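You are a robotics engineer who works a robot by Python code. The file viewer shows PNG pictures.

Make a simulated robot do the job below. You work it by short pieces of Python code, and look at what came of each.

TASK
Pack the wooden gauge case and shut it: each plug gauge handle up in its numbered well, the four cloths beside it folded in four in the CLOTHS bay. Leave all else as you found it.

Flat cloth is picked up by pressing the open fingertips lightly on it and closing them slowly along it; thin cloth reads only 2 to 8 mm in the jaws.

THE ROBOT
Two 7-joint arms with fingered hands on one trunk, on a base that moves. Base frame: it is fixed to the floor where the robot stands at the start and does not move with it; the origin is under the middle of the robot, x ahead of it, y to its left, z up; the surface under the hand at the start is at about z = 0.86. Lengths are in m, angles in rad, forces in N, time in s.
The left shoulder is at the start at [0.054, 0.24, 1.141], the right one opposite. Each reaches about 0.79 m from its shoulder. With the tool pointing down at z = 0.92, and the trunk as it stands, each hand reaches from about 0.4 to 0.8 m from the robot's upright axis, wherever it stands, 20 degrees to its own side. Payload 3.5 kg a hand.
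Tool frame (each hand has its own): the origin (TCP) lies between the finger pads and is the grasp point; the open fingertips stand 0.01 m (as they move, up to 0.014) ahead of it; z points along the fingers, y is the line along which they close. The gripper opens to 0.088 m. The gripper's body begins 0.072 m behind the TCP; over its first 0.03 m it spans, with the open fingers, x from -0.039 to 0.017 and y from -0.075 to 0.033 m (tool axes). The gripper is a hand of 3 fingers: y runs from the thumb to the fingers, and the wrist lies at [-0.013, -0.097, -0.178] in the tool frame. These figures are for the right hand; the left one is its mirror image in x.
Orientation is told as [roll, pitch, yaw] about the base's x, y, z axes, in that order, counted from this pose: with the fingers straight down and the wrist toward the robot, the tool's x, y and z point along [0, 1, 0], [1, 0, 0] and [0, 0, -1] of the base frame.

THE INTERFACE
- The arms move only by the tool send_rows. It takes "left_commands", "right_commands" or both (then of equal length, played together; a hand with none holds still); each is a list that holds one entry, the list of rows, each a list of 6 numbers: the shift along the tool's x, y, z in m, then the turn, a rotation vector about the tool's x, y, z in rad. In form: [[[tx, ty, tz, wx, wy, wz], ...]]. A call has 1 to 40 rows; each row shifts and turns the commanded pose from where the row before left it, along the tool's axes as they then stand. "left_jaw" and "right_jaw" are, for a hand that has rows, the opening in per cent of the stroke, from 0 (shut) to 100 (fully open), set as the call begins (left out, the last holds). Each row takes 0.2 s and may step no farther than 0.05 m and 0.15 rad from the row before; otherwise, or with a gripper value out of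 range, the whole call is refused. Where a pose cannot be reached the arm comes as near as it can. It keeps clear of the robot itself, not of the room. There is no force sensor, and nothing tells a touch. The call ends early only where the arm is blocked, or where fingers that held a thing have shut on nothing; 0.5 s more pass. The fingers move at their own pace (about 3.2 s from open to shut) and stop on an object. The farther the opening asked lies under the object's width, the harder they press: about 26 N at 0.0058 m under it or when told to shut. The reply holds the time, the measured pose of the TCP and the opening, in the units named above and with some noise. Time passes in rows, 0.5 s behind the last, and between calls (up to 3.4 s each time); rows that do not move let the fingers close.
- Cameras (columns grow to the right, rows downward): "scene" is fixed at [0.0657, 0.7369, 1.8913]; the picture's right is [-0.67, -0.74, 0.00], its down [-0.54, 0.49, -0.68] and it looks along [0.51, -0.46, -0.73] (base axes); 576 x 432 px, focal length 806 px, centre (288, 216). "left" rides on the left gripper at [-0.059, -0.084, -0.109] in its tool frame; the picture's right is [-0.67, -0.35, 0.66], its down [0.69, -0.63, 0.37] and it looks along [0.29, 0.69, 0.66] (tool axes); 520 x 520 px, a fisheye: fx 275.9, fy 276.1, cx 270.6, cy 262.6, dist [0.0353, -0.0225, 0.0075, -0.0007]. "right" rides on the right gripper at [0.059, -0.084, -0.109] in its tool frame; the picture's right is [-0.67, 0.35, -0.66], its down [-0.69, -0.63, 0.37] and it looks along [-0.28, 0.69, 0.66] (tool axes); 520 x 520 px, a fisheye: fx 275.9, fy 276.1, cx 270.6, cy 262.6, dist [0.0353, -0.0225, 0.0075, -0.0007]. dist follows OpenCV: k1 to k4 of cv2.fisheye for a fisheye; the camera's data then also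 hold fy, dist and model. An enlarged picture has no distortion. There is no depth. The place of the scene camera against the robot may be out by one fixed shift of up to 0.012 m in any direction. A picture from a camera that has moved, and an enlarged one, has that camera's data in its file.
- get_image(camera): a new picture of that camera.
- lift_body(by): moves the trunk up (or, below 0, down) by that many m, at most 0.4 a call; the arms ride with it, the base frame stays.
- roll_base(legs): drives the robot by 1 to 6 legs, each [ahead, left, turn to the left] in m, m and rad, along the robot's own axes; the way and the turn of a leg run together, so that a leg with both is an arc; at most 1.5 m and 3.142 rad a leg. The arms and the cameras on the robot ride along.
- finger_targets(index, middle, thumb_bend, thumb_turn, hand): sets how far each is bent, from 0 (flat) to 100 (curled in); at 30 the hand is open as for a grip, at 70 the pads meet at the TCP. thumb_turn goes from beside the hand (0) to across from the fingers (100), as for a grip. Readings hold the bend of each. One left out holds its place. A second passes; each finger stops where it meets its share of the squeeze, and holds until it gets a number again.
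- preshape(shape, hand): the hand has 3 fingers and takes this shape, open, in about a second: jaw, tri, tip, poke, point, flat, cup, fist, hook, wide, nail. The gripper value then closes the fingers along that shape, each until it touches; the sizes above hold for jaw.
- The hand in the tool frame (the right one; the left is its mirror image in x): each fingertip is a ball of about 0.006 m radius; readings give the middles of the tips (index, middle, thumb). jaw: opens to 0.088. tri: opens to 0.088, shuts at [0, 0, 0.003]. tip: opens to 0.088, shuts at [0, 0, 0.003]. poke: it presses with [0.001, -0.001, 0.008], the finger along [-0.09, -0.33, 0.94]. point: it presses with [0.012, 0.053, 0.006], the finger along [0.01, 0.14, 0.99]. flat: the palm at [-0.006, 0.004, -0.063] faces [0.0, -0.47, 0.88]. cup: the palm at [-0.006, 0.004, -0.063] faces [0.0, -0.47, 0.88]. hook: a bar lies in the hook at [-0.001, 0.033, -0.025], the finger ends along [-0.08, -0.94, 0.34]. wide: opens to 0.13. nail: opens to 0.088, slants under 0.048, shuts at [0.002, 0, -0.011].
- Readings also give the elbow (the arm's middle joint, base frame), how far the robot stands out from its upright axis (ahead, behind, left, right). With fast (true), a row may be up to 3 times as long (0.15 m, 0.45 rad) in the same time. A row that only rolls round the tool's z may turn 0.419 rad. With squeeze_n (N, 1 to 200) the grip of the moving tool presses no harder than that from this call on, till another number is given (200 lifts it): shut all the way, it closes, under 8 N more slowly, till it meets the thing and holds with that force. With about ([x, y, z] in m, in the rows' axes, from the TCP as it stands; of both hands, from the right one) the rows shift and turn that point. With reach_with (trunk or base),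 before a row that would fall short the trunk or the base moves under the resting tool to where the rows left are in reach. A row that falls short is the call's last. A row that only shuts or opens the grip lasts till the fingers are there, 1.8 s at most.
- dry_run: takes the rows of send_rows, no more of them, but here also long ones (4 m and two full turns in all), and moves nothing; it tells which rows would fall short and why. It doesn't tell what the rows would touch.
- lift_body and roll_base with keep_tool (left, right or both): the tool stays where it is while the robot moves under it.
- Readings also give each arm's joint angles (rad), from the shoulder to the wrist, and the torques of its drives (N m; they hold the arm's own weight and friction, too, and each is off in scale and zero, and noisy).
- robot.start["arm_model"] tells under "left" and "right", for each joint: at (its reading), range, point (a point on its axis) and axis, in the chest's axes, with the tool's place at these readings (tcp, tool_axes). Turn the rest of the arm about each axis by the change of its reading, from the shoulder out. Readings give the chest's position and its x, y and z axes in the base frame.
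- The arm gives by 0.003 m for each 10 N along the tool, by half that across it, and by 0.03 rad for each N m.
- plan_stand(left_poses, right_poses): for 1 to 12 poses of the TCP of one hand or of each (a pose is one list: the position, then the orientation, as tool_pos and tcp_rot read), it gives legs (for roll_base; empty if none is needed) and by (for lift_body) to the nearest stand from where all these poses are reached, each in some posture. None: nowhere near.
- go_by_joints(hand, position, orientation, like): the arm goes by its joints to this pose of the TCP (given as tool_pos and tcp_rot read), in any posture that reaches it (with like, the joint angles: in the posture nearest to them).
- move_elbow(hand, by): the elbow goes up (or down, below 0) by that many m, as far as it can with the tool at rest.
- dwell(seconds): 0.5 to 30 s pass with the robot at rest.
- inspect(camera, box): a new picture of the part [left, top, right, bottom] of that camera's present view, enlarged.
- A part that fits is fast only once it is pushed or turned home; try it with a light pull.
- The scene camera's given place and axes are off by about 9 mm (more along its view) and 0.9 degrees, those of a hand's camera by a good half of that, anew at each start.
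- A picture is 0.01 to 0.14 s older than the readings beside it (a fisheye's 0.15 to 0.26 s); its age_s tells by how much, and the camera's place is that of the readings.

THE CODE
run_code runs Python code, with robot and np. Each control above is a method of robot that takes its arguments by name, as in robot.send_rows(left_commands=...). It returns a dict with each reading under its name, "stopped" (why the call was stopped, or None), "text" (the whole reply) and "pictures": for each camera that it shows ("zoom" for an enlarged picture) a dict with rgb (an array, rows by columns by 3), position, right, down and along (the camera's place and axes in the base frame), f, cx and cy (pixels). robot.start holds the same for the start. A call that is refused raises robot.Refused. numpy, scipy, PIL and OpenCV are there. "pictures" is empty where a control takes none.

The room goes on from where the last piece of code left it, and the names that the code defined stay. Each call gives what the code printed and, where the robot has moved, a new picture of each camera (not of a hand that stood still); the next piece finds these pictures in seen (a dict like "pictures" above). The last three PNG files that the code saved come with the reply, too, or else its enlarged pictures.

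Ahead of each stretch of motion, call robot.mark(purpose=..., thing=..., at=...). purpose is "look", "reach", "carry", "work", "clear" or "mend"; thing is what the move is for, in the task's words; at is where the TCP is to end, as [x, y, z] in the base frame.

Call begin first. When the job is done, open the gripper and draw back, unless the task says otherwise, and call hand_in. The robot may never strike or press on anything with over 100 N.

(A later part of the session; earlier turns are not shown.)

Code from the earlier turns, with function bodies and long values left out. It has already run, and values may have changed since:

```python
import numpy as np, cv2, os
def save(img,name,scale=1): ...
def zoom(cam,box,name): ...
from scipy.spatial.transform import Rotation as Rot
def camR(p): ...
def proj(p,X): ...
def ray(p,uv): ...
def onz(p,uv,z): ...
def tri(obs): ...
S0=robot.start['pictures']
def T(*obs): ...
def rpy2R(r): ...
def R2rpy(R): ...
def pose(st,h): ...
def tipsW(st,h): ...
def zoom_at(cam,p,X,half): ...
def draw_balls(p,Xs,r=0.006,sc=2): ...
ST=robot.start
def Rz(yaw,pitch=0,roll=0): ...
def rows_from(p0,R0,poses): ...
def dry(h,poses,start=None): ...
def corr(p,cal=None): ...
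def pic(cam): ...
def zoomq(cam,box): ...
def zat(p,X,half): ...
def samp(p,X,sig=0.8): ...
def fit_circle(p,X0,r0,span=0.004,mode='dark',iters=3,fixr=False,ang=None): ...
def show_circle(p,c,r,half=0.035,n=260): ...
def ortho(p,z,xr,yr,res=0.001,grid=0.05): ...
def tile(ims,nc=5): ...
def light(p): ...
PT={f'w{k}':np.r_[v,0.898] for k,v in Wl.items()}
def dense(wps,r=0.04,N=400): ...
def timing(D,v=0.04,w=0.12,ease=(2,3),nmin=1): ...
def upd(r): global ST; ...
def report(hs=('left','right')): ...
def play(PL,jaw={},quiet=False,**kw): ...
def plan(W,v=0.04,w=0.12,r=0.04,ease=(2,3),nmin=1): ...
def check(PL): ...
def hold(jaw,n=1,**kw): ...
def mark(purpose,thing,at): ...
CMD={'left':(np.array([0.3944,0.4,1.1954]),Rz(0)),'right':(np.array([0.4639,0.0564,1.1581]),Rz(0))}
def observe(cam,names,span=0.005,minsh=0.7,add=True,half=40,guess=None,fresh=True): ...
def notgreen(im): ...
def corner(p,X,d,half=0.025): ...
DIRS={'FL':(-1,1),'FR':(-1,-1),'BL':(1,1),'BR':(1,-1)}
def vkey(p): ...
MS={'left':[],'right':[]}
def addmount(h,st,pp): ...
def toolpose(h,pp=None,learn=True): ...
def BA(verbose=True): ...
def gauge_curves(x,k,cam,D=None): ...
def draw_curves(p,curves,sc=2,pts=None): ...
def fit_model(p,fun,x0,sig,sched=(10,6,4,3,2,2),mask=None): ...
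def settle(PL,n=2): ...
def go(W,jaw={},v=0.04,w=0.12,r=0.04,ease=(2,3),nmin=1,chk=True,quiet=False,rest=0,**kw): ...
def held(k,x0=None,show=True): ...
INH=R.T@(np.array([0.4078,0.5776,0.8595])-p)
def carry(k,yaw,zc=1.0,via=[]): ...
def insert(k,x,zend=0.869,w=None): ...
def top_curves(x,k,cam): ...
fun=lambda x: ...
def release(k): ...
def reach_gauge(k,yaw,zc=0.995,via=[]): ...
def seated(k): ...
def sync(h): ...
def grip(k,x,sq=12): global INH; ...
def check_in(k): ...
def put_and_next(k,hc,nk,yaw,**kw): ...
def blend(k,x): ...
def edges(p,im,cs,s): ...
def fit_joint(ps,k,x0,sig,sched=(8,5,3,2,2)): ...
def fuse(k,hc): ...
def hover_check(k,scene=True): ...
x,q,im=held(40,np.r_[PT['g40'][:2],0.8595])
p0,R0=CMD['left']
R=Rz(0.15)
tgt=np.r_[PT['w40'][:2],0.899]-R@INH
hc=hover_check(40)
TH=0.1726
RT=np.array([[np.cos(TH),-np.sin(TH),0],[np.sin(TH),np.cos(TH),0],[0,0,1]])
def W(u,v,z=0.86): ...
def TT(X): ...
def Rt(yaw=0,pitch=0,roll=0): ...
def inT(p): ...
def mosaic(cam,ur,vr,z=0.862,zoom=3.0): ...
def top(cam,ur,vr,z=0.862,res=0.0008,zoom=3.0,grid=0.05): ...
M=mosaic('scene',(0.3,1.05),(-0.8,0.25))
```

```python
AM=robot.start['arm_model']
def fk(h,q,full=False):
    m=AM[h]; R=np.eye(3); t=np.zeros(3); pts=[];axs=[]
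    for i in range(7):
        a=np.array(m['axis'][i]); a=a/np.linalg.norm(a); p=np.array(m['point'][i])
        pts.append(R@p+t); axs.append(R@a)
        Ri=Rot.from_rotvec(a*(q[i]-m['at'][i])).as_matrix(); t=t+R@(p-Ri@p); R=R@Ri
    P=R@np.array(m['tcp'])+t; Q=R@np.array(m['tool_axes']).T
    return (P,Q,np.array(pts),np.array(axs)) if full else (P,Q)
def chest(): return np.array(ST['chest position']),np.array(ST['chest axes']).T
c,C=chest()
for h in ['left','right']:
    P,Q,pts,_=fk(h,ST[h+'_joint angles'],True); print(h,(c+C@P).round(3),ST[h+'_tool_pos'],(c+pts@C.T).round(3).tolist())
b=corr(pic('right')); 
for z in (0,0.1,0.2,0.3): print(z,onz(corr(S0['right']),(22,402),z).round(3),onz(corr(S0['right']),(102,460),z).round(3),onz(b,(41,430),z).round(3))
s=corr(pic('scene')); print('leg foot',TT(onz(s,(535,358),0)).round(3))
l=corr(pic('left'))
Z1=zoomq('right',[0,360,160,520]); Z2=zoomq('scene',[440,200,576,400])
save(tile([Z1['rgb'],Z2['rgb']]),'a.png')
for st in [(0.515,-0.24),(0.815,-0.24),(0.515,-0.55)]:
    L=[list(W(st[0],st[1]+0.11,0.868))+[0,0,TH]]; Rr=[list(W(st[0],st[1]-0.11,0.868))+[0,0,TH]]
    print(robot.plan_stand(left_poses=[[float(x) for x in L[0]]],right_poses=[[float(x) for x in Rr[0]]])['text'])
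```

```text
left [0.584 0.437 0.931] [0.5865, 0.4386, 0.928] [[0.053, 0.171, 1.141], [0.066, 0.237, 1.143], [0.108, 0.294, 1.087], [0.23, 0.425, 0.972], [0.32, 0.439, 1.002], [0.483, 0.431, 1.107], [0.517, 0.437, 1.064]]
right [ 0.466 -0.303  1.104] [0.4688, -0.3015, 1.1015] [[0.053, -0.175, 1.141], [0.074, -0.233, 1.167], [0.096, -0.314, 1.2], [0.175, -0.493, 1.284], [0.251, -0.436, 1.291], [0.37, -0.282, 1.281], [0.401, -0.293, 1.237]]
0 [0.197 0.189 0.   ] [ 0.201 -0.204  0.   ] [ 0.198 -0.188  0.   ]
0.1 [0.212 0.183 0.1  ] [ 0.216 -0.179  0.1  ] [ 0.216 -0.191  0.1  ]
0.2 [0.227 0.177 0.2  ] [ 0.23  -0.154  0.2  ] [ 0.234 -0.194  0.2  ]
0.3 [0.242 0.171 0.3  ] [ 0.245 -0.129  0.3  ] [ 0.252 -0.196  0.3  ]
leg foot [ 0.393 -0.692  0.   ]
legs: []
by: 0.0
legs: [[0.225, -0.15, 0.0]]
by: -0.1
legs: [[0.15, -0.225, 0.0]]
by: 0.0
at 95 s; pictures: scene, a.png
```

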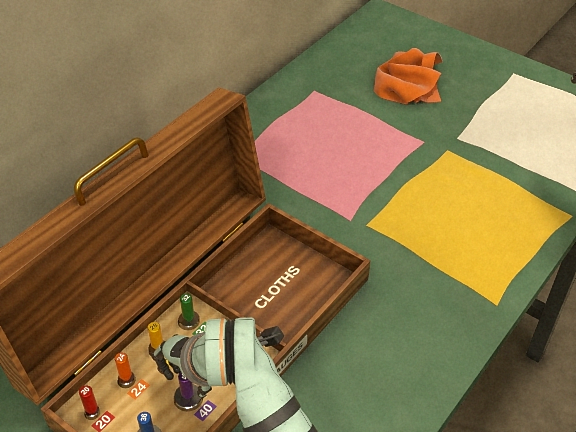

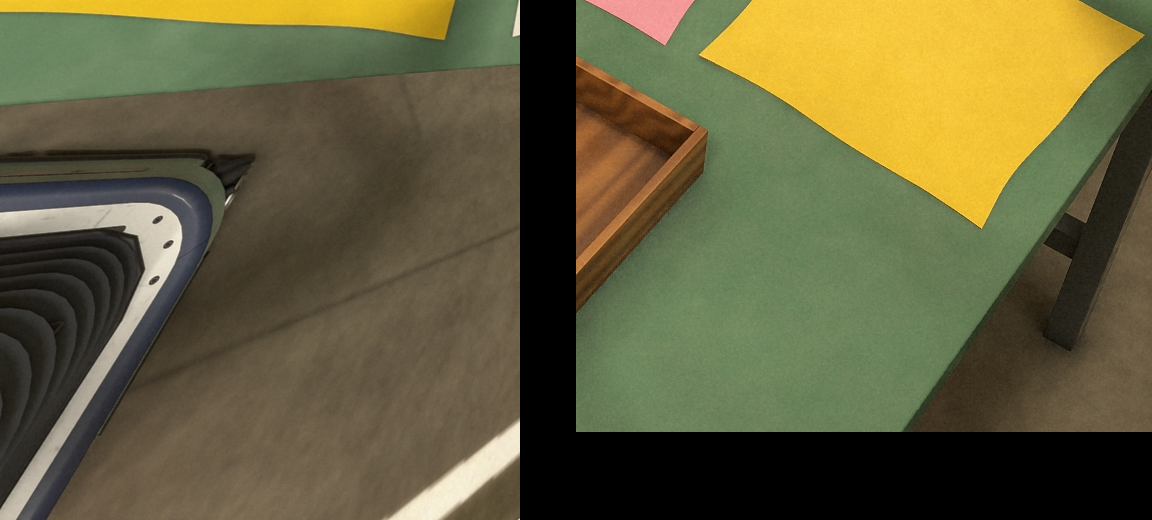

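```python
sync('left'); sync('right')
p0,R0=CMD['left']
mark('clear','plug gauge 40',[0.45,0.125,1.03])
go({'left':[(np.r_[p0[:2],1.02],R0,0.04),([0.45,0.135,1.04],Rz(0))],'right':[([0.45,-0.10,1.04],Rz(0))]},jaw={'left':52,'right':52})
print(ST['left_joint angles'],ST['right_joint angles'],ST['stands out'])
```

```text
left pos [0.4505 0.1355 1.0387] rpy [ 0.005 -0.002  0.005] err mm [ 0.5  0.5 -1.3] rot err [ 0.005 -0.002  0.005] open 0.0449 elbow [0.317, 0.408, 1.104]
right pos [ 0.4498 -0.1003  1.0396] rpy [-0.002  0.003 -0.002] err mm [-0.2 -0.3 -0.4] rot err [-0.002  0.003 -0.002] open 0.0458 elbow [0.301, -0.386, 1.293]
t 97.5 stopped None
[1.236, 0.92, -0.672, 2.279, 1.895, -2.421, 2.234] [2.046, 1.093, -1.614, 2.253, -2.365, 1.541, -1.902] [0.51, 0.23, 0.48, 0.46]
at 98 s; pictures: scene, right, left
```

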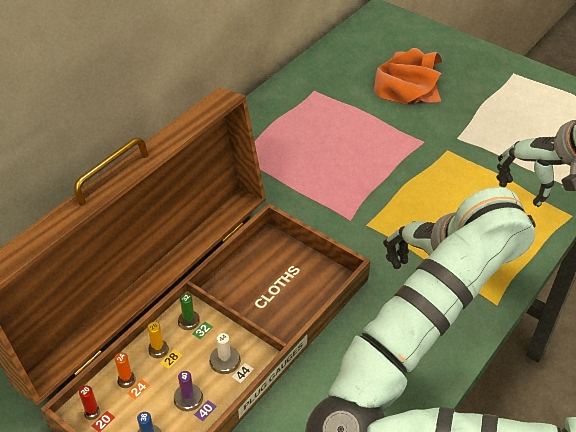

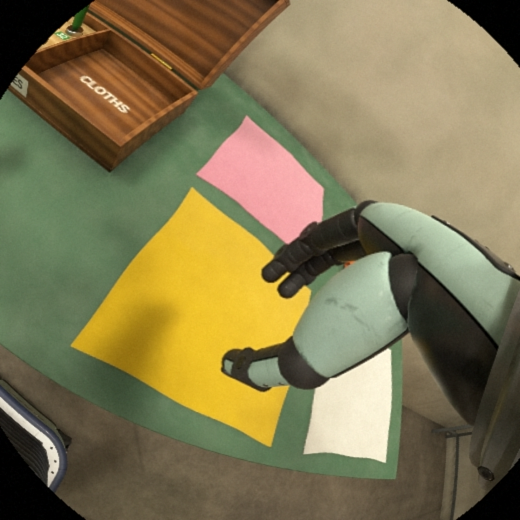

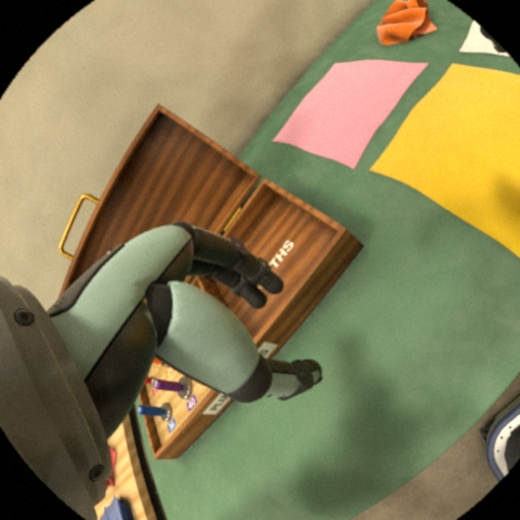

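```python
def drive(u,v,head=0.0,**kw):
    x,y,h=ST['robot x, y, heading']; T_=W(u,v)[:2]-[x,y]; d=np.array([[np.cos(h),np.sin(h)],[-np.sin(h),np.cos(h)]])@T_; th=TH+head-h
    if abs(th)>1e-4:
        V=np.array([[np.sin(th),-(1-np.cos(th))],[1-np.cos(th),np.sin(th)]])/th; d=np.linalg.solve(V,d)
    r=robot.roll_base(legs=[[float(d[0]),float(d[1]),float(th)]],**kw); upd(r)
    x,y,h=ST['robot x, y, heading']; print('base',TT([x,y,0]).round(4),round(h-TH,4),r['stopped'],ST['t'])
    for k in MS: sync(k)
def rep(hs=('left','right')):
    for h in hs:
        p,R=pose(ST,h); print(h,'T',TT(p).round(4),'cmd',TT(CMD[h][0]).round(4),'rpy',R2rpy(RT.T@R).round(3),'open',ST[h+'_opening'],'elbowT',TT(ST[h+'_elbow']).round(2),'q',ST[h+'_joint angles'])
mark('reach','yellow cloth',W(0.52,-0.24,1.04))
drive(0.07,-0.26); rep(); print(ST['text'])
```

```text
base [ 0.0698 -0.262   0.    ] -0.0036 None 99.9
left T [ 0.521  -0.1302  1.0389] cmd [ 0.521  -0.1301  1.039 ] rpy [0.003 0.    0.003] open 0.0449 elbowT [0.39 0.14 1.1 ] q [1.237, 0.92, -0.67, 2.278, 1.897, -2.421, 2.232]
right T [ 0.5204 -0.3659  1.0392] cmd [ 0.5201 -0.3665  1.0392] rpy [ 0.002  0.003 -0.004] open 0.0458 elbowT [ 0.37 -0.65  1.29] q [2.046, 1.094, -1.614, 2.253, -2.365, 1.541, -1.904]
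t: 99.9
left_tool_pos: [0.5356, -0.0388, 1.0389]
left_tcp_rot: [0.003, 0.0, 0.176]
left_opening: 0.0449
left_shape: jaw
left_bend: [49.0, 49.0, 51.0, 100.0]
left_fingertips: [[-0.0048, 0.0283, 0.0037], [0.0089, 0.0292, 0.0028], [0.0001, -0.0286, 0.0022]]
left_joint angles: [1.237, 0.92, -0.67, 2.278, 1.897, -2.421, 2.232]
left_joint torques: [10.2, 5.17, 3.6, 0.19, -0.24, -0.25, 0.07]
left_elbow: [0.357, 0.208, 1.104]
right_tool_pos: [0.5755, -0.2711, 1.0392]
right_tcp_rot: [0.002, 0.003, 0.169]
right_opening: 0.0458
right_shape: jaw
right_bend: [49.0, 49.0, 49.0, 100.0]
right_fingertips: [[0.0051, 0.0294, 0.0043], [-0.0091, 0.0288, 0.0028], [0.0003, -0.0292, 0.0026]]
right_joint angles: [2.046, 1.094, -1.614, 2.253, -2.365, 1.541, -1.904]
right_joint torques: [11.95, 1.98, 4.62, -2.05, -0.27, -0.1, 0.18]
right_elbow: [0.477, -0.578, 1.293]
trunk travel left (down, up): [-0.223, 0.232]
robot x, y, heading: [0.1138, -0.2461, 0.169]
stands out: [0.51, 0.25, 0.48, 0.46]
chest position: [0.1314, -0.2461, 1.1458]
chest axes: [[0.9747, 0.1693, -0.1459], [-0.171, 0.9853, 0.001], [0.1439, 0.024, 0.9893]]
at 100 s; pictures: scene, right, left
```

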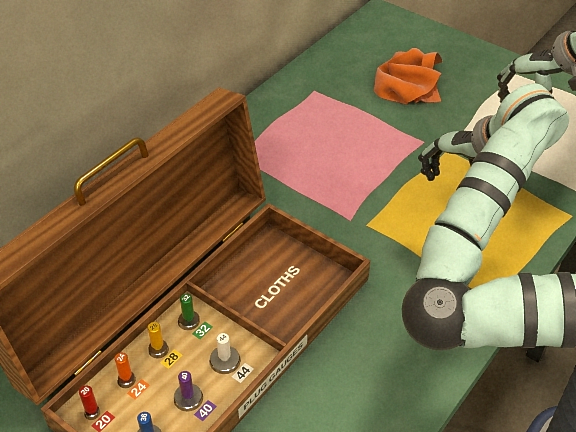

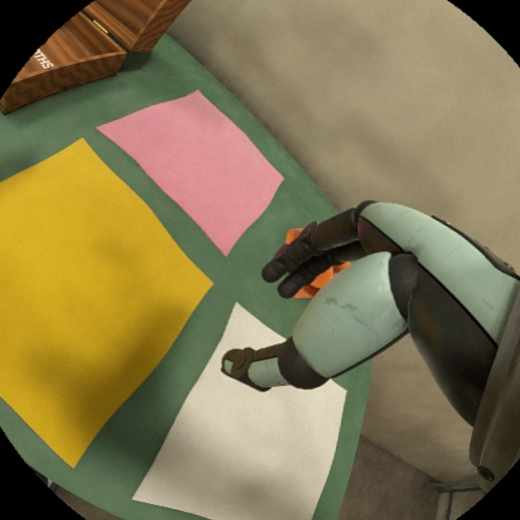

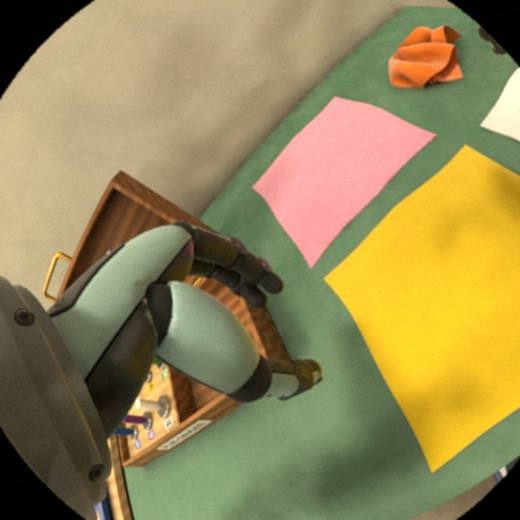

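```python
ims=[]; NEW=[]
for cam in ['left','right']:
    b=pic(cam)
    for n in [n for n in PT if n[0]=='c']:
        u=proj(corr(b),PT[n])
        if not (15<u[0]<505 and 15<u[1]<505): continue
        if cam=='right' and n in('cwBR','cwFR'): continue
        z=zat(b,PT[n],40); zc=corr(z); c,im=corner(zc,PT[n],DIRS[n[2:]],half=0.018); ims.append(cv2.resize(im,(160,160)))
        print(cam,n,(TT(c-PT[n])*1000).round(1)); NEW.append((n,light(z),proj(zc,c),0.4))
save(tile(ims,8),'a.png')
```

```text
left cpFL [ 1.8 -2.7  0. ]
left cpFR [ 0.9 -1.8  0. ]
left cpBR [ 2.8 -2.7  0. ]
left cyBL [ 1.7 -2.1  0. ]
left cyBR [ 1.9 -2.2  0. ]
left cyFL [ 1.7 -1.9  0. ]
left cwBL [ 2.1 -3.2  0. ]
left cpBL [ 0.5 -1.5  0. ]
right cpFL [ 0.7 -2.8  0. ]
right cpFR [-0.1 -1.8  0. ]
right cpBR [-0.6 -1.3  0. ]
right cyBL [ 0.8 -1.2  0. ]
right cyBR [ 0.4 -1.3  0. ]
right cyFR [ 0.7 -1.9  0. ]
right cwBL [ 0.4 -1.5  0. ]
right cpBL [-1.6 -0.7  0. ]
right cwFL [ 0.8 -1.4  0. ]
at 100 s; pictures: a.png
```

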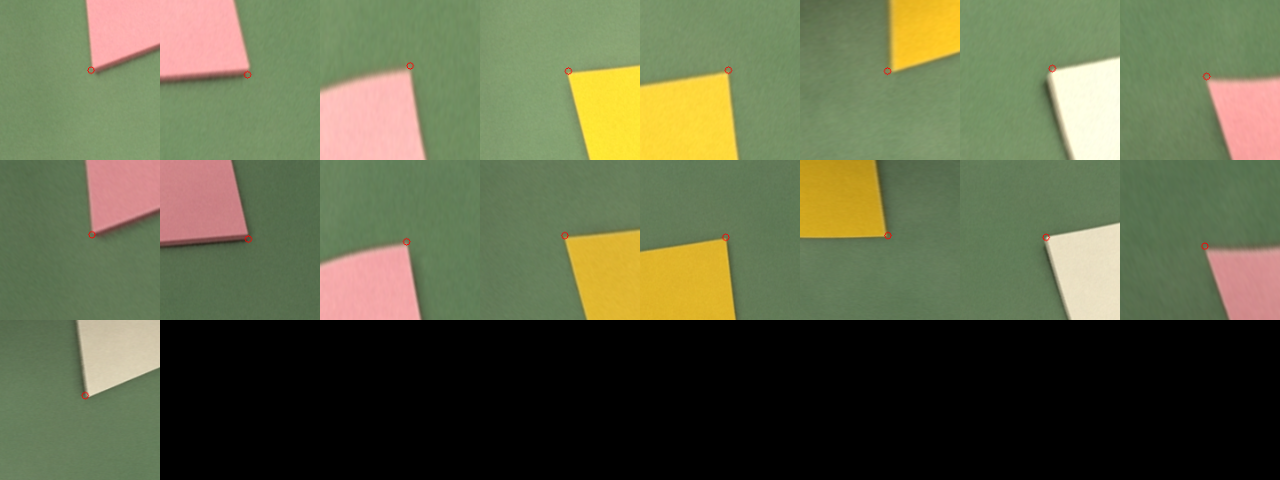

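```python
DOFF=np.array([0.001,-0.002,0])
pl=W(0.5195+0.001,-0.137-0.002,0.8685); pr=W(0.508+0.001,-0.353-0.002,0.8685); Ry=Rt(-0.055)
mark('reach','yellow cloth',pl)
go({'left':[(pl+[0,0,0.04],Ry),(pl,Ry)],'right':[(pr+[0,0,0.04],Ry),(pr,Ry)]},v=0.03,ease=(2,5),rest=2)
rep()
for h in MS: print(h,TT(toolpose(h)[0]).round(4),ST[h+'_fingertips'],TT(tipsW(ST,h)).round(4).tolist())
def near(h,half=75,X=None):
    b=pic(h); p,R=toolpose(h); return zat(b,p if X is None else X,half)
save(tile([near('left')['rgb'],near('right')['rgb']]),'a.png',1.4)
```

```text
left pos [ 0.5357 -0.0469  0.8702] rpy [ 0.    -0.003  0.119] err mm [-0.9  0.6  1.7] rot err [ 0.    -0.003  0.001] open 0.0449 elbow [0.291, 0.185, 0.959]
right pos [ 0.5618 -0.2603  0.8706] rpy [ 0.    -0.002  0.122] err mm [-0.6  2.   2.1] rot err [ 0.    -0.002  0.004] open 0.0458 elbow [0.523, -0.525, 1.198]
t 102.6 stopped None
left T [ 0.5197 -0.1382  0.8702] cmd [ 0.5205 -0.139   0.8685] rpy [ 0.    -0.003 -0.054] open 0.0449 elbowT [0.32 0.13 0.96] q [0.735, 0.716, -0.733, 2.217, 1.098, -2.056, 1.766]
right T [ 0.5087 -0.3529  0.8706] cmd [ 0.509  -0.355   0.8685] rpy [ 0.    -0.002 -0.051] open 0.0458 elbowT [ 0.43 -0.61  1.2 ] q [1.756, 0.827, -1.857, 2.208, -2.857, 1.529, -1.515]
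left [ 0.5198 -0.1381  0.8702] [[-0.0048, 0.0283, 0.0037], [0.0089, 0.0292, 0.0028], [0.0001, -0.0286, 0.0022]] [[0.5477, -0.1445, 0.8666], [0.5493, -0.1309, 0.8675], [0.4911, -0.1366, 0.8679]]
right [ 0.5084 -0.3533  0.8707] [[0.0051, 0.0294, 0.0043], [-0.0091, 0.0288, 0.0028], [0.0003, -0.0294, 0.0023]] [[0.5384, -0.3493, 0.8664], [0.5371, -0.3635, 0.8679], [0.4794, -0.3511, 0.8682]]
at 103 s; pictures: scene, right, left, a.png
```

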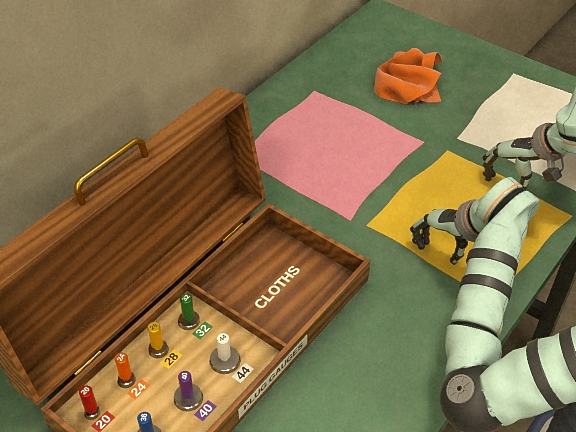

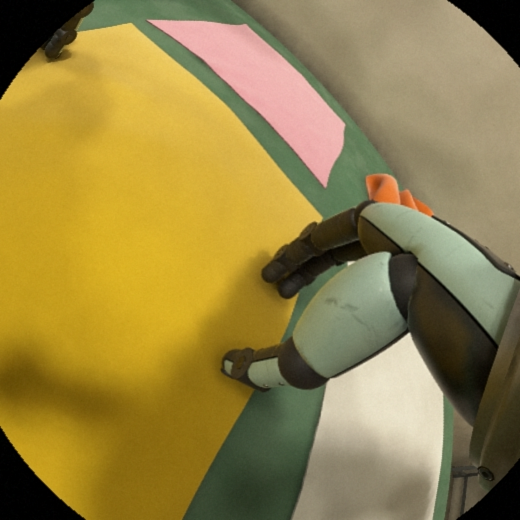

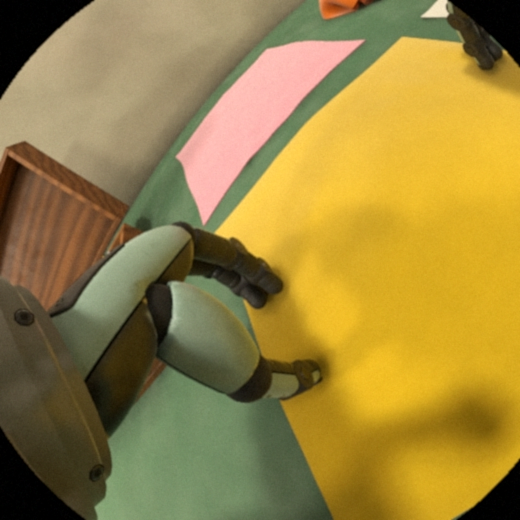

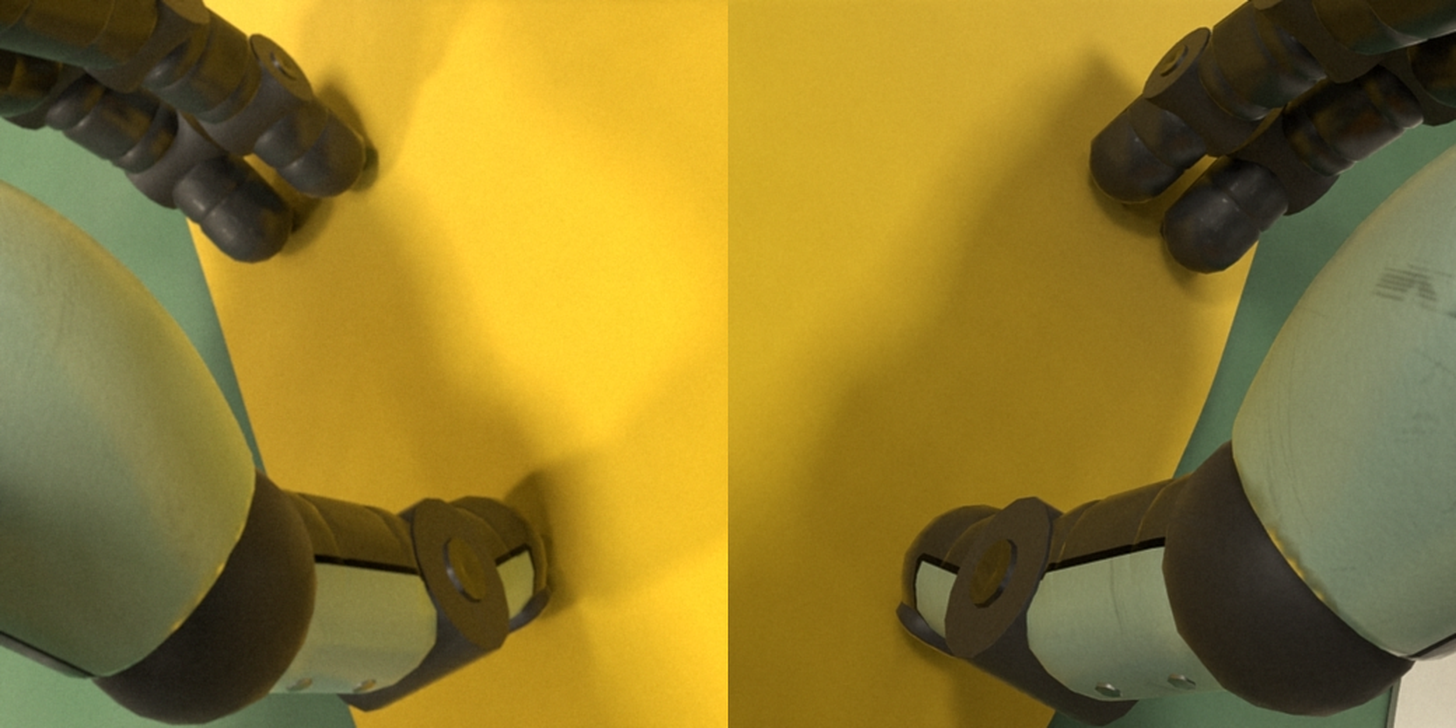

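```python
def tq(): return {h:ST[h+'_joint torques'] for h in MS}
print(tq())
mark('reach','yellow cloth',CMD['left'][0]-[0,0,0.001])
play({h:[(CMD[h][0]-[0,0,0.001],CMD[h][1])]*2 for h in MS},quiet=True)
for h in MS: print(h,TT(toolpose(h)[0]).round(4),ST[h+'_fingertips'])
print(tq())
hold({'left':0,'right':0},12,squeeze_n=6,quiet=True)
for h in MS: print(h,TT(toolpose(h)[0]).round(4),ST[h+'_fingertips'],ST[h+'_opening'])
print(tq(),ST['t'])
save(tile([near('left',110)['rgb'],near('right',110)['rgb']]),'a.png',1.4)
```

```text
{'left': [7.1, 3.04, 1.79, 1.86, 0.2, 0.08, 0.02], 'right': [10.86, 2.39, 2.79, -0.33, 0.14, -0.04, 0.07]}
left [ 0.5201 -0.1379  0.8702] [[-0.0047, 0.0292, 0.0044], [0.0086, 0.0277, 0.0022], [0.0001, -0.0286, 0.0022]]
right [ 0.5087 -0.3532  0.8706] [[0.0052, 0.0291, 0.0032], [-0.0091, 0.0288, 0.0028], [0.0, -0.0294, 0.0024]]
{'left': [6.37, 3.71, 1.86, 0.91, 0.37, -0.01, -0.04], 'right': [10.33, 1.8, 2.07, -0.04, 0.38, -0.04, 0.11]}
left [ 0.5195 -0.1382  0.8706] [[-0.0042, 0.0027, 0.0032], [0.0099, 0.0013, 0.0032], [0.0009, -0.0098, 0.0032]] 0.0
right [ 0.5078 -0.3529  0.8714] [[0.0064, 0.0026, 0.0029], [-0.0089, 0.0027, 0.0042], [0.0006, -0.0095, 0.0034]] 0.0
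{'left': [5.89, 4.64, 1.68, 0.64, -0.06, -0.35, -0.07], 'right': [9.74, 3.17, 1.41, -0.91, 0.25, 0.12, 0.03]} 108.1
at 108 s; pictures: scene, right, left, a.png
```

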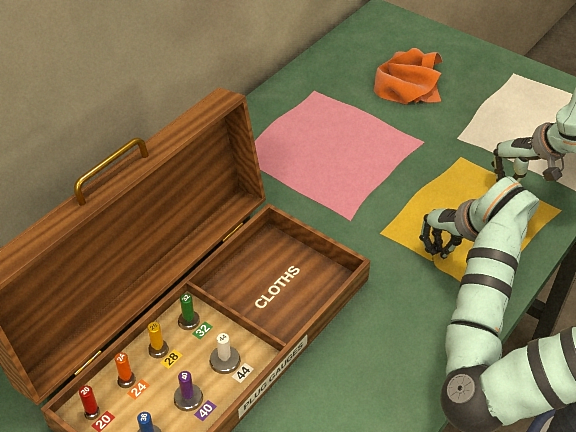

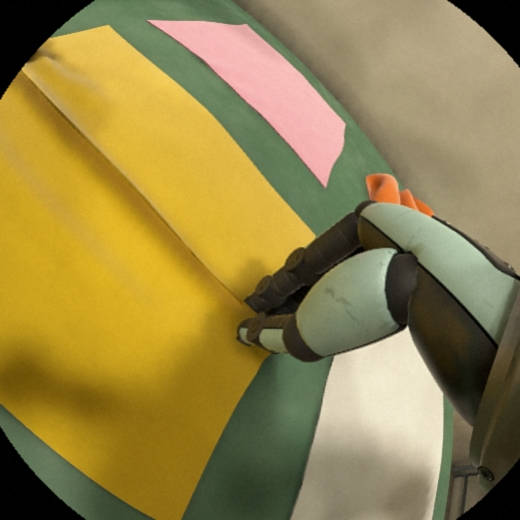

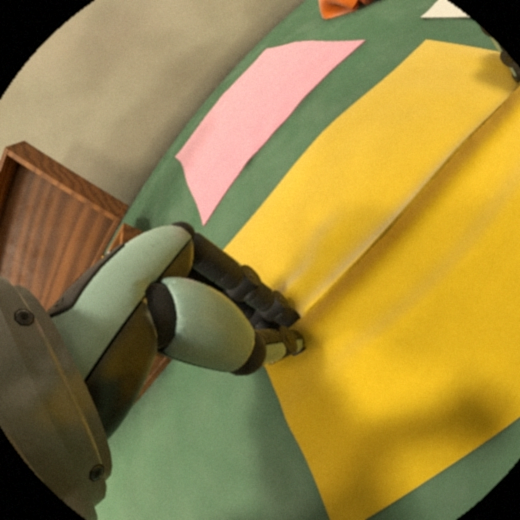

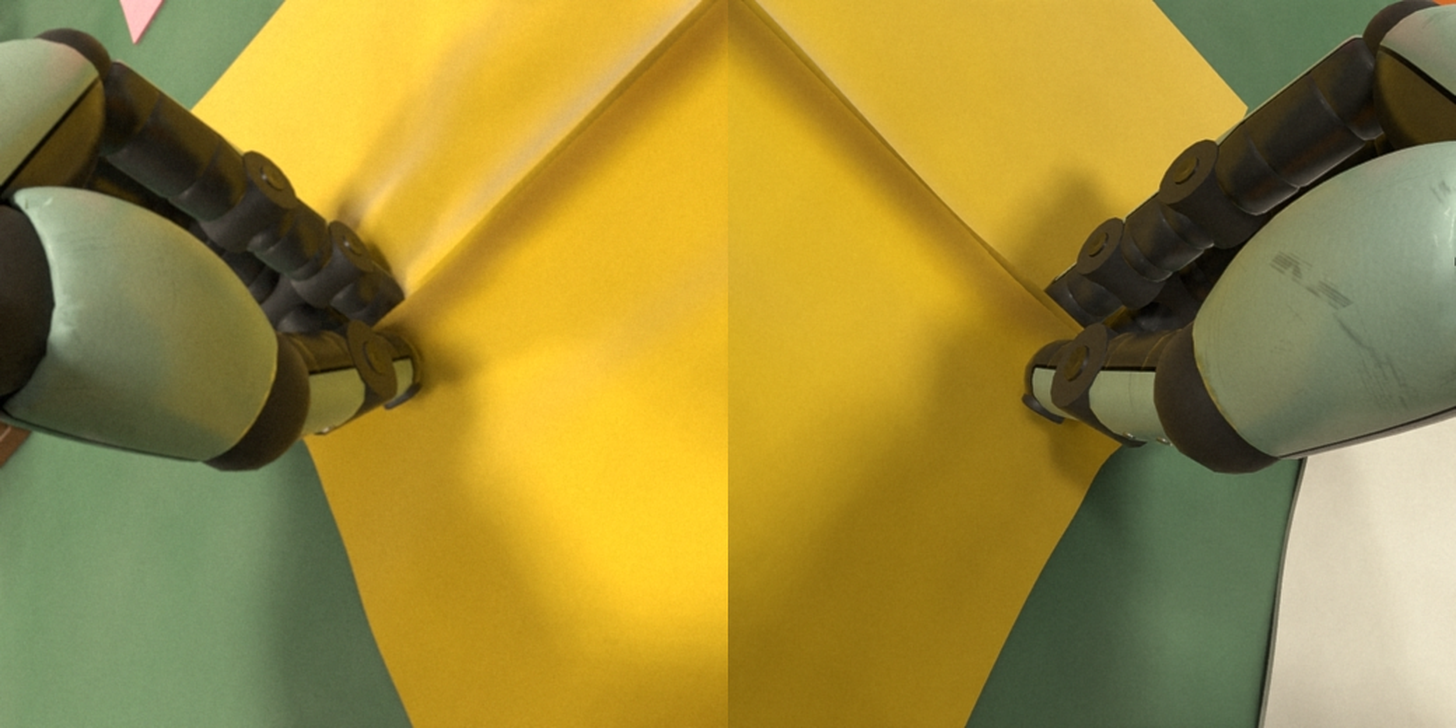

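```python
ur,vr=(0.35,0.70),(-0.42,-0.06)
save(tile([top('left',ur,vr,res=0.0007),top('right',ur,vr,res=0.0007),top('scene',ur,vr,res=0.0007)]),'a.png')
```

```text
at 108 s; pictures: a.png
```

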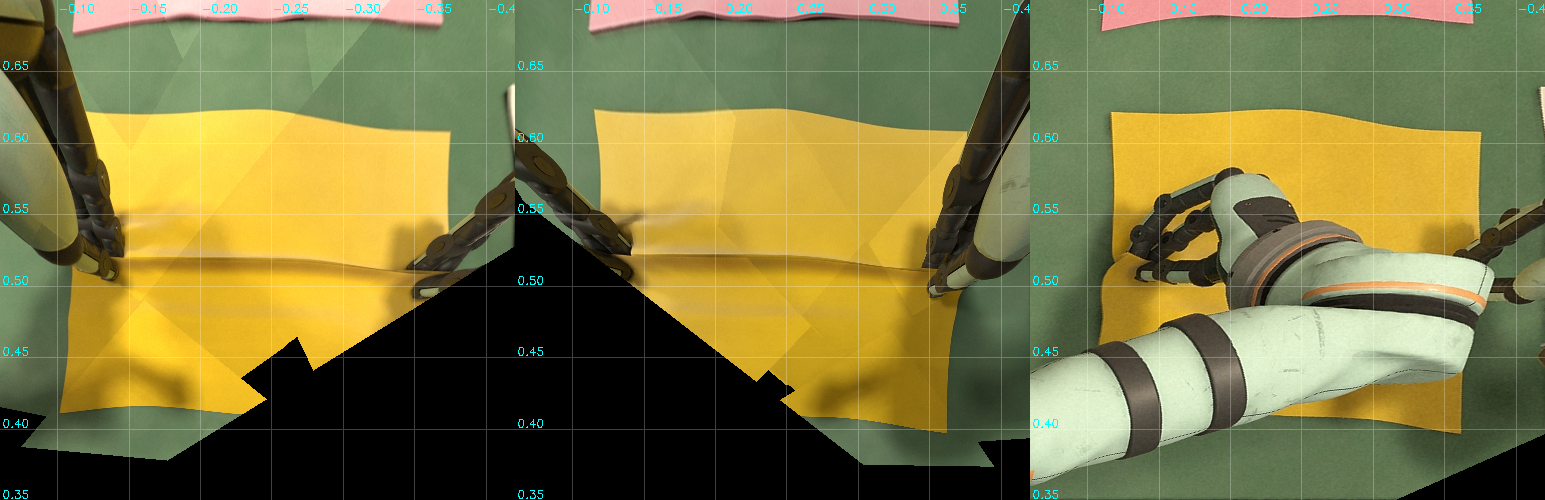

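```python
mark('work','yellow cloth',CMD['left'][0]+[0,0,0.13])
go({h:[(np.r_[CMD[h][0][:2],0.998],CMD[h][1])] for h in MS},v=0.03,rest=1,squeeze_n=10,jaw={'left':0,'right':0})
rep()
sb=pic('scene'); save(zat(sb,W(0.52,-0.24,0.93),110)['rgb'],'a.png',1.5)
```

```text
left pos [ 0.5356 -0.0468  0.9987] rpy [0.    0.    0.119] err mm [-1.   0.7  0.7] rot err [0.    0.    0.001] open 0.0 elbow [0.35, 0.198, 1.054]
right pos [ 0.5615 -0.2601  0.9987] rpy [0.    0.002 0.12 ] err mm [-0.9  2.2  0.7] rot err [-0.     0.002  0.002] open 0.0 elbow [0.492, -0.552, 1.283]
t 110.1 stopped None
left T [ 0.5196 -0.1381  0.9987] cmd [ 0.5205 -0.139   0.998 ] rpy [ 0.     0.    -0.054] open 0.0 elbowT [0.38 0.13 1.05] q [1.08, 0.826, -0.644, 2.29, 1.719, -2.395, 2.11]
right T [ 0.5085 -0.3527  0.9987] cmd [ 0.509 -0.355  0.998] rpy [ 0.     0.002 -0.053] open 0.0 elbowT [ 0.39 -0.63  1.28] q [2.016, 0.993, -1.695, 2.285, -2.484, 1.564, -1.719]
at 110 s; pictures: scene, right, left, a.png
```

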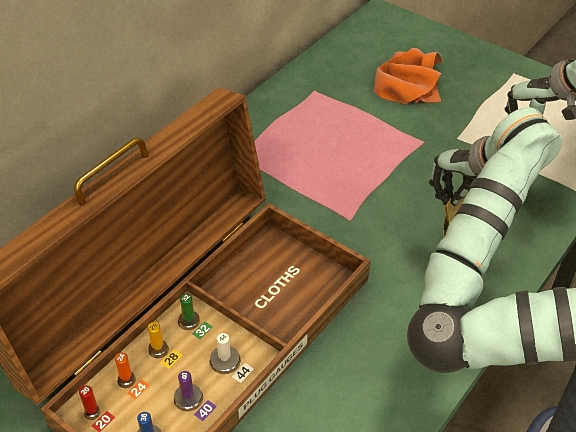

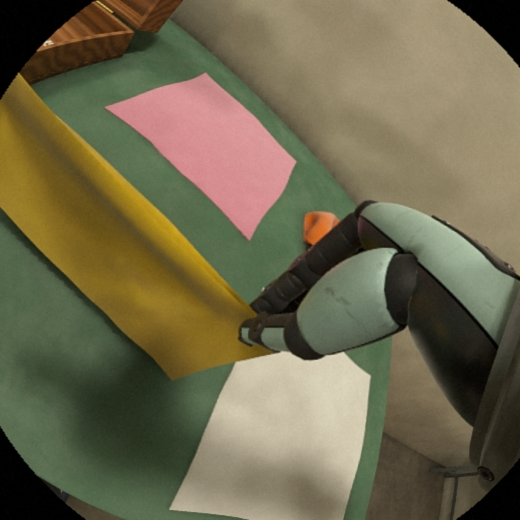

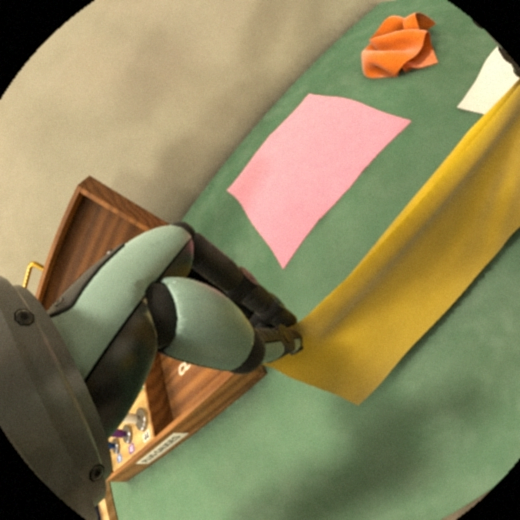

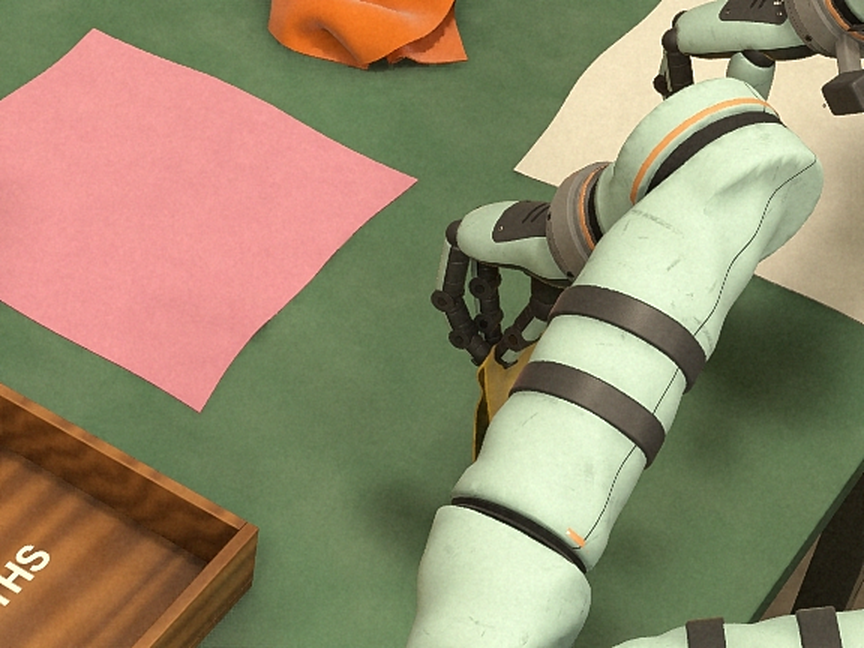

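```python
def laydown_path(u0,u1,vs,yaw,z0=0.988,z1=0.879,pitch=0.45):
    out={}
    sg=np.sign(u1-u0)
    for h,(du,v) in vs.items():
        out[h]=[(W(u0+du,v,z0),Rt(yaw),0.012),(W((u0+u1)/2+du,v,(z0+z1)/2+0.004),Rt(yaw,sg*pitch*0.3),0.03),(W(u1+du,v,z1),Rt(yaw,sg*pitch))]
    return out
Wp=laydown_path(0.488,0.638,{'left':(0.006,-0.138),'right':(-0.006,-0.355)},-0.055)
mark('work','yellow cloth',Wp['left'][-1][0])
go(Wp,v=0.018,rest=1); rep()
ur,vr=(0.42,0.72),(-0.42,-0.06)
save(tile([top('left',ur,vr,res=0.0007),top('right',ur,vr,res=0.0007),top('scene',ur,vr,res=0.0007)]),'a.png')
```

```text
left pos [ 0.6575 -0.0251  0.8789] rpy [-0.002  0.447  0.119] err mm [-0.6  0.2 -0.1] rot err [-0.001 -0.003  0.002] open 0.0 elbow [0.391, 0.1111, 1.017]
right pos [ 0.6827 -0.2387  0.8797] rpy [0.002 0.456 0.115] err mm [-0.9  2.5  0.7] rot err [ 0.001  0.006 -0.003] open 0.0 elbow [0.529, -0.485, 1.179]
t 113.4 stopped None
left T [ 0.6434 -0.1376  0.8789] cmd [ 0.644 -0.138  0.879] rpy [-0.002  0.447 -0.054] open 0.0 elbowT [0.4  0.04 1.02] q [1.114, 0.48, -0.593, 1.307, 1.518, -2.114, 1.365]
right T [ 0.6316 -0.3524  0.8797] cmd [ 0.632 -0.355  0.879] rpy [ 0.002  0.456 -0.058] open 0.0 elbowT [ 0.44 -0.57  1.18] q [1.705, 0.682, -1.677, 1.337, -1.93, 1.321, -2.429]
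at 113 s; pictures: scene, right, left, a.png
```

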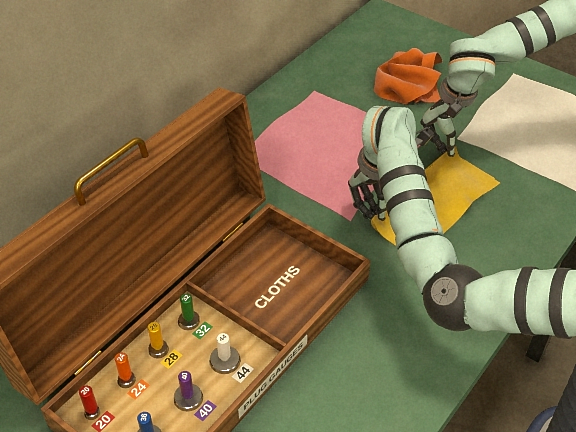

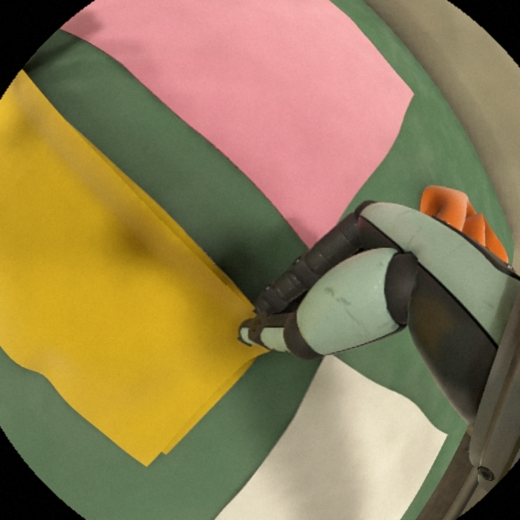

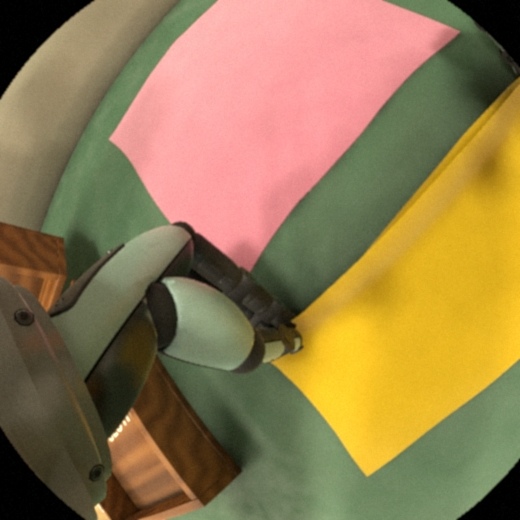

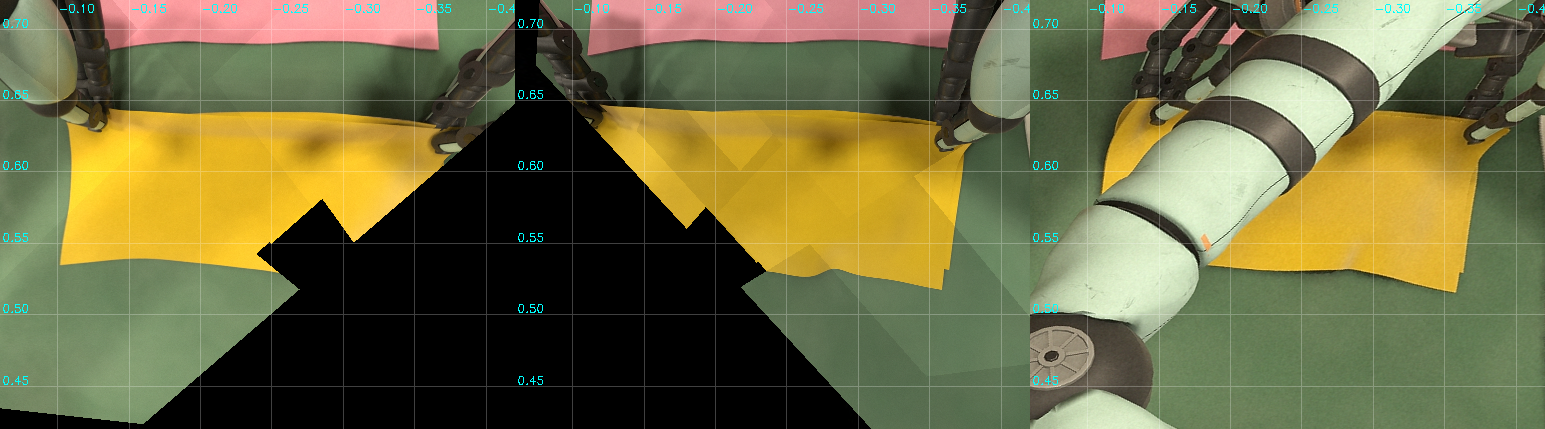

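```python
for h in MS: sync(h)
mark('clear','yellow cloth',CMD['left'][0]+[0,0,0.05])
hold({'left':32,'right':32},1,quiet=True); print(ST['left_opening'],ST['t'])
Wp={'left':[(CMD['left'][0]+W(0.008,0,0.045),CMD['left'][1],0.03),(W(0.585,-0.243,0.935),Rt(-1.5708-0.055))],
    'right':[(CMD['right'][0]+W(0.008,0,0.045),CMD['right'][1],0.03),(W(0.56,-0.47,1.0),Rt(0.6))]}
mark('reach','yellow cloth',Wp['left'][-1][0])
go(Wp,jaw={'left':52,'right':52},rest=1); rep()
ur,vr=(0.42,0.72),(-0.42,-0.06)
save(tile([top('left',ur,vr,res=0.0007),top('right',ur,vr,res=0.0007),top('scene',ur,vr,res=0.0007)]),'a.png')
```

```text
0.0293 114.5
left pos [ 0.6176 -0.1377  0.9341] rpy [-0.002 -0.003 -1.456] err mm [-0.4  1.2 -0.9] rot err [-0.003  0.002 -0.003] open 0.0446 elbow [0.386, 0.074, 0.984]
right pos [ 0.6324 -0.3676  0.9995] rpy [-0.002 -0.002  0.777] err mm [ 0.  -0.8 -0.5] rot err [-0.    -0.003  0.004] open 0.0444 elbow [0.421, -0.685, 1.239]
t 119.2 stopped None
left T [ 0.5848 -0.2417  0.9341] cmd [ 0.585 -0.243  0.935] rpy [-0.002 -0.003 -1.629] open 0.0446 elbowT [0.39 0.01 0.98] q [1.035, 0.314, -0.356, 1.47, 1.892, -2.066, -0.056]
right T [ 0.5599 -0.4707  0.9995] cmd [ 0.56 -0.47  1.  ] rpy [-0.002 -0.002  0.604] open 0.0444 elbowT [ 0.3  -0.75  1.24] q [1.723, 1.48, -1.559, 2.108, -1.925, 0.874, -2.861]
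at 119 s; pictures: scene, right, left, a.png
```

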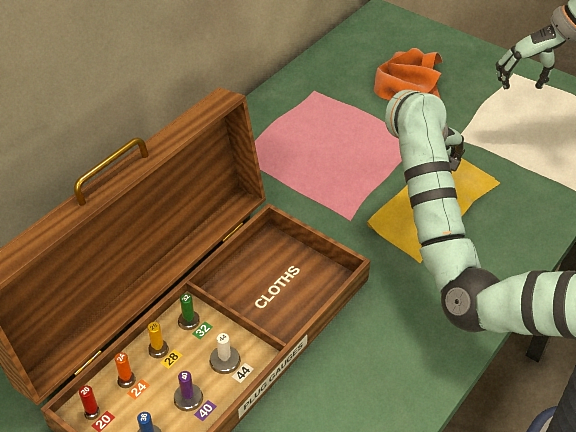

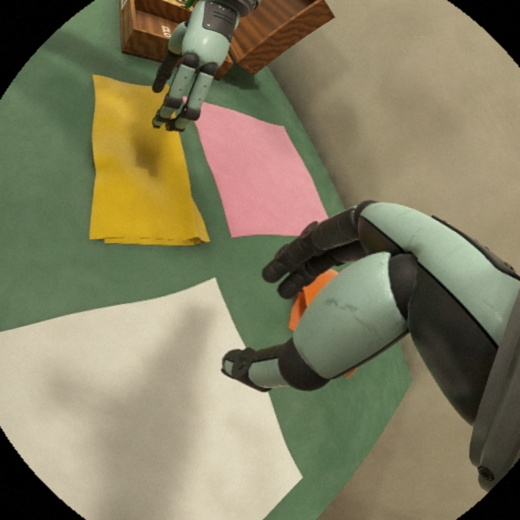

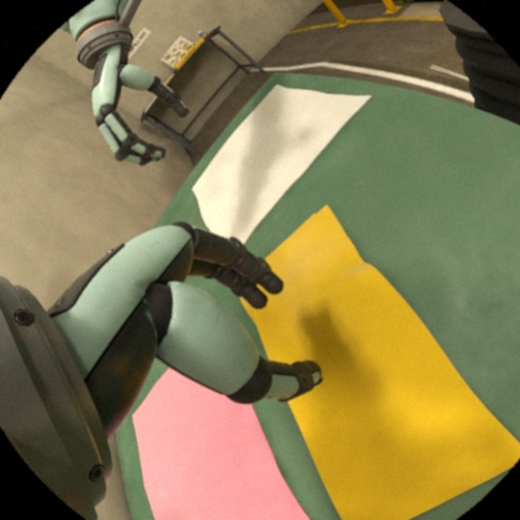

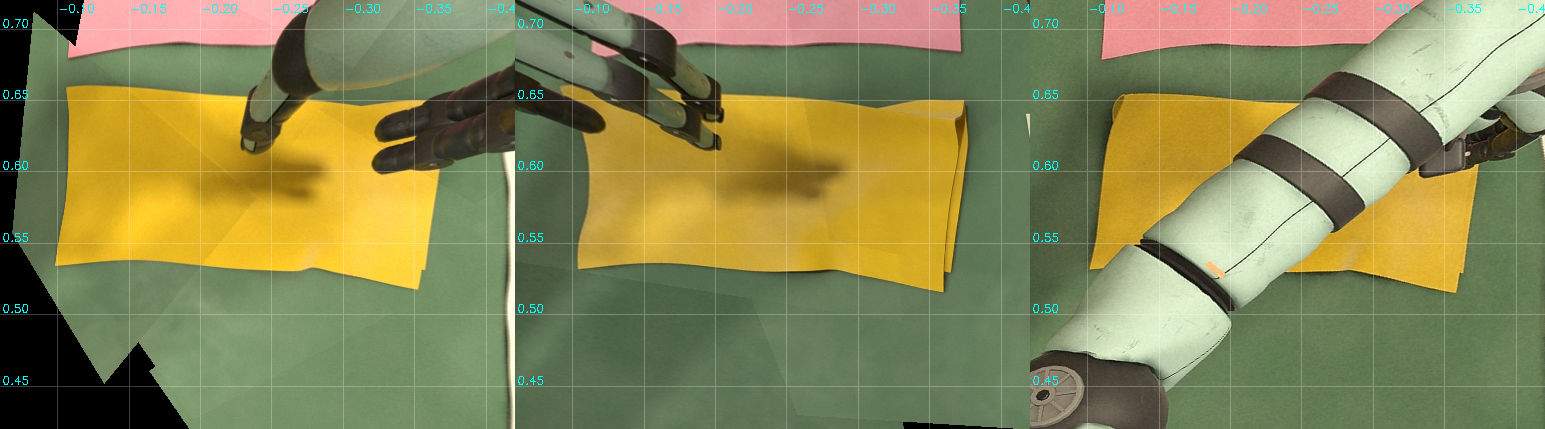

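```python
rb=pic('right'); lb=pic('left'); sb=pic('scene')
save(tile([zat(rb,W(0.59,-0.36,0.865),70)['rgb'],zat(lb,W(0.53,-0.28,0.865),60)['rgb'],zat(sb,W(0.59,-0.11,0.865),45)['rgb'],zat(sb,W(0.53,-0.29,0.865),45)['rgb']],2),'a.png',1.2)
```

```text
at 119 s; pictures: a.png
```

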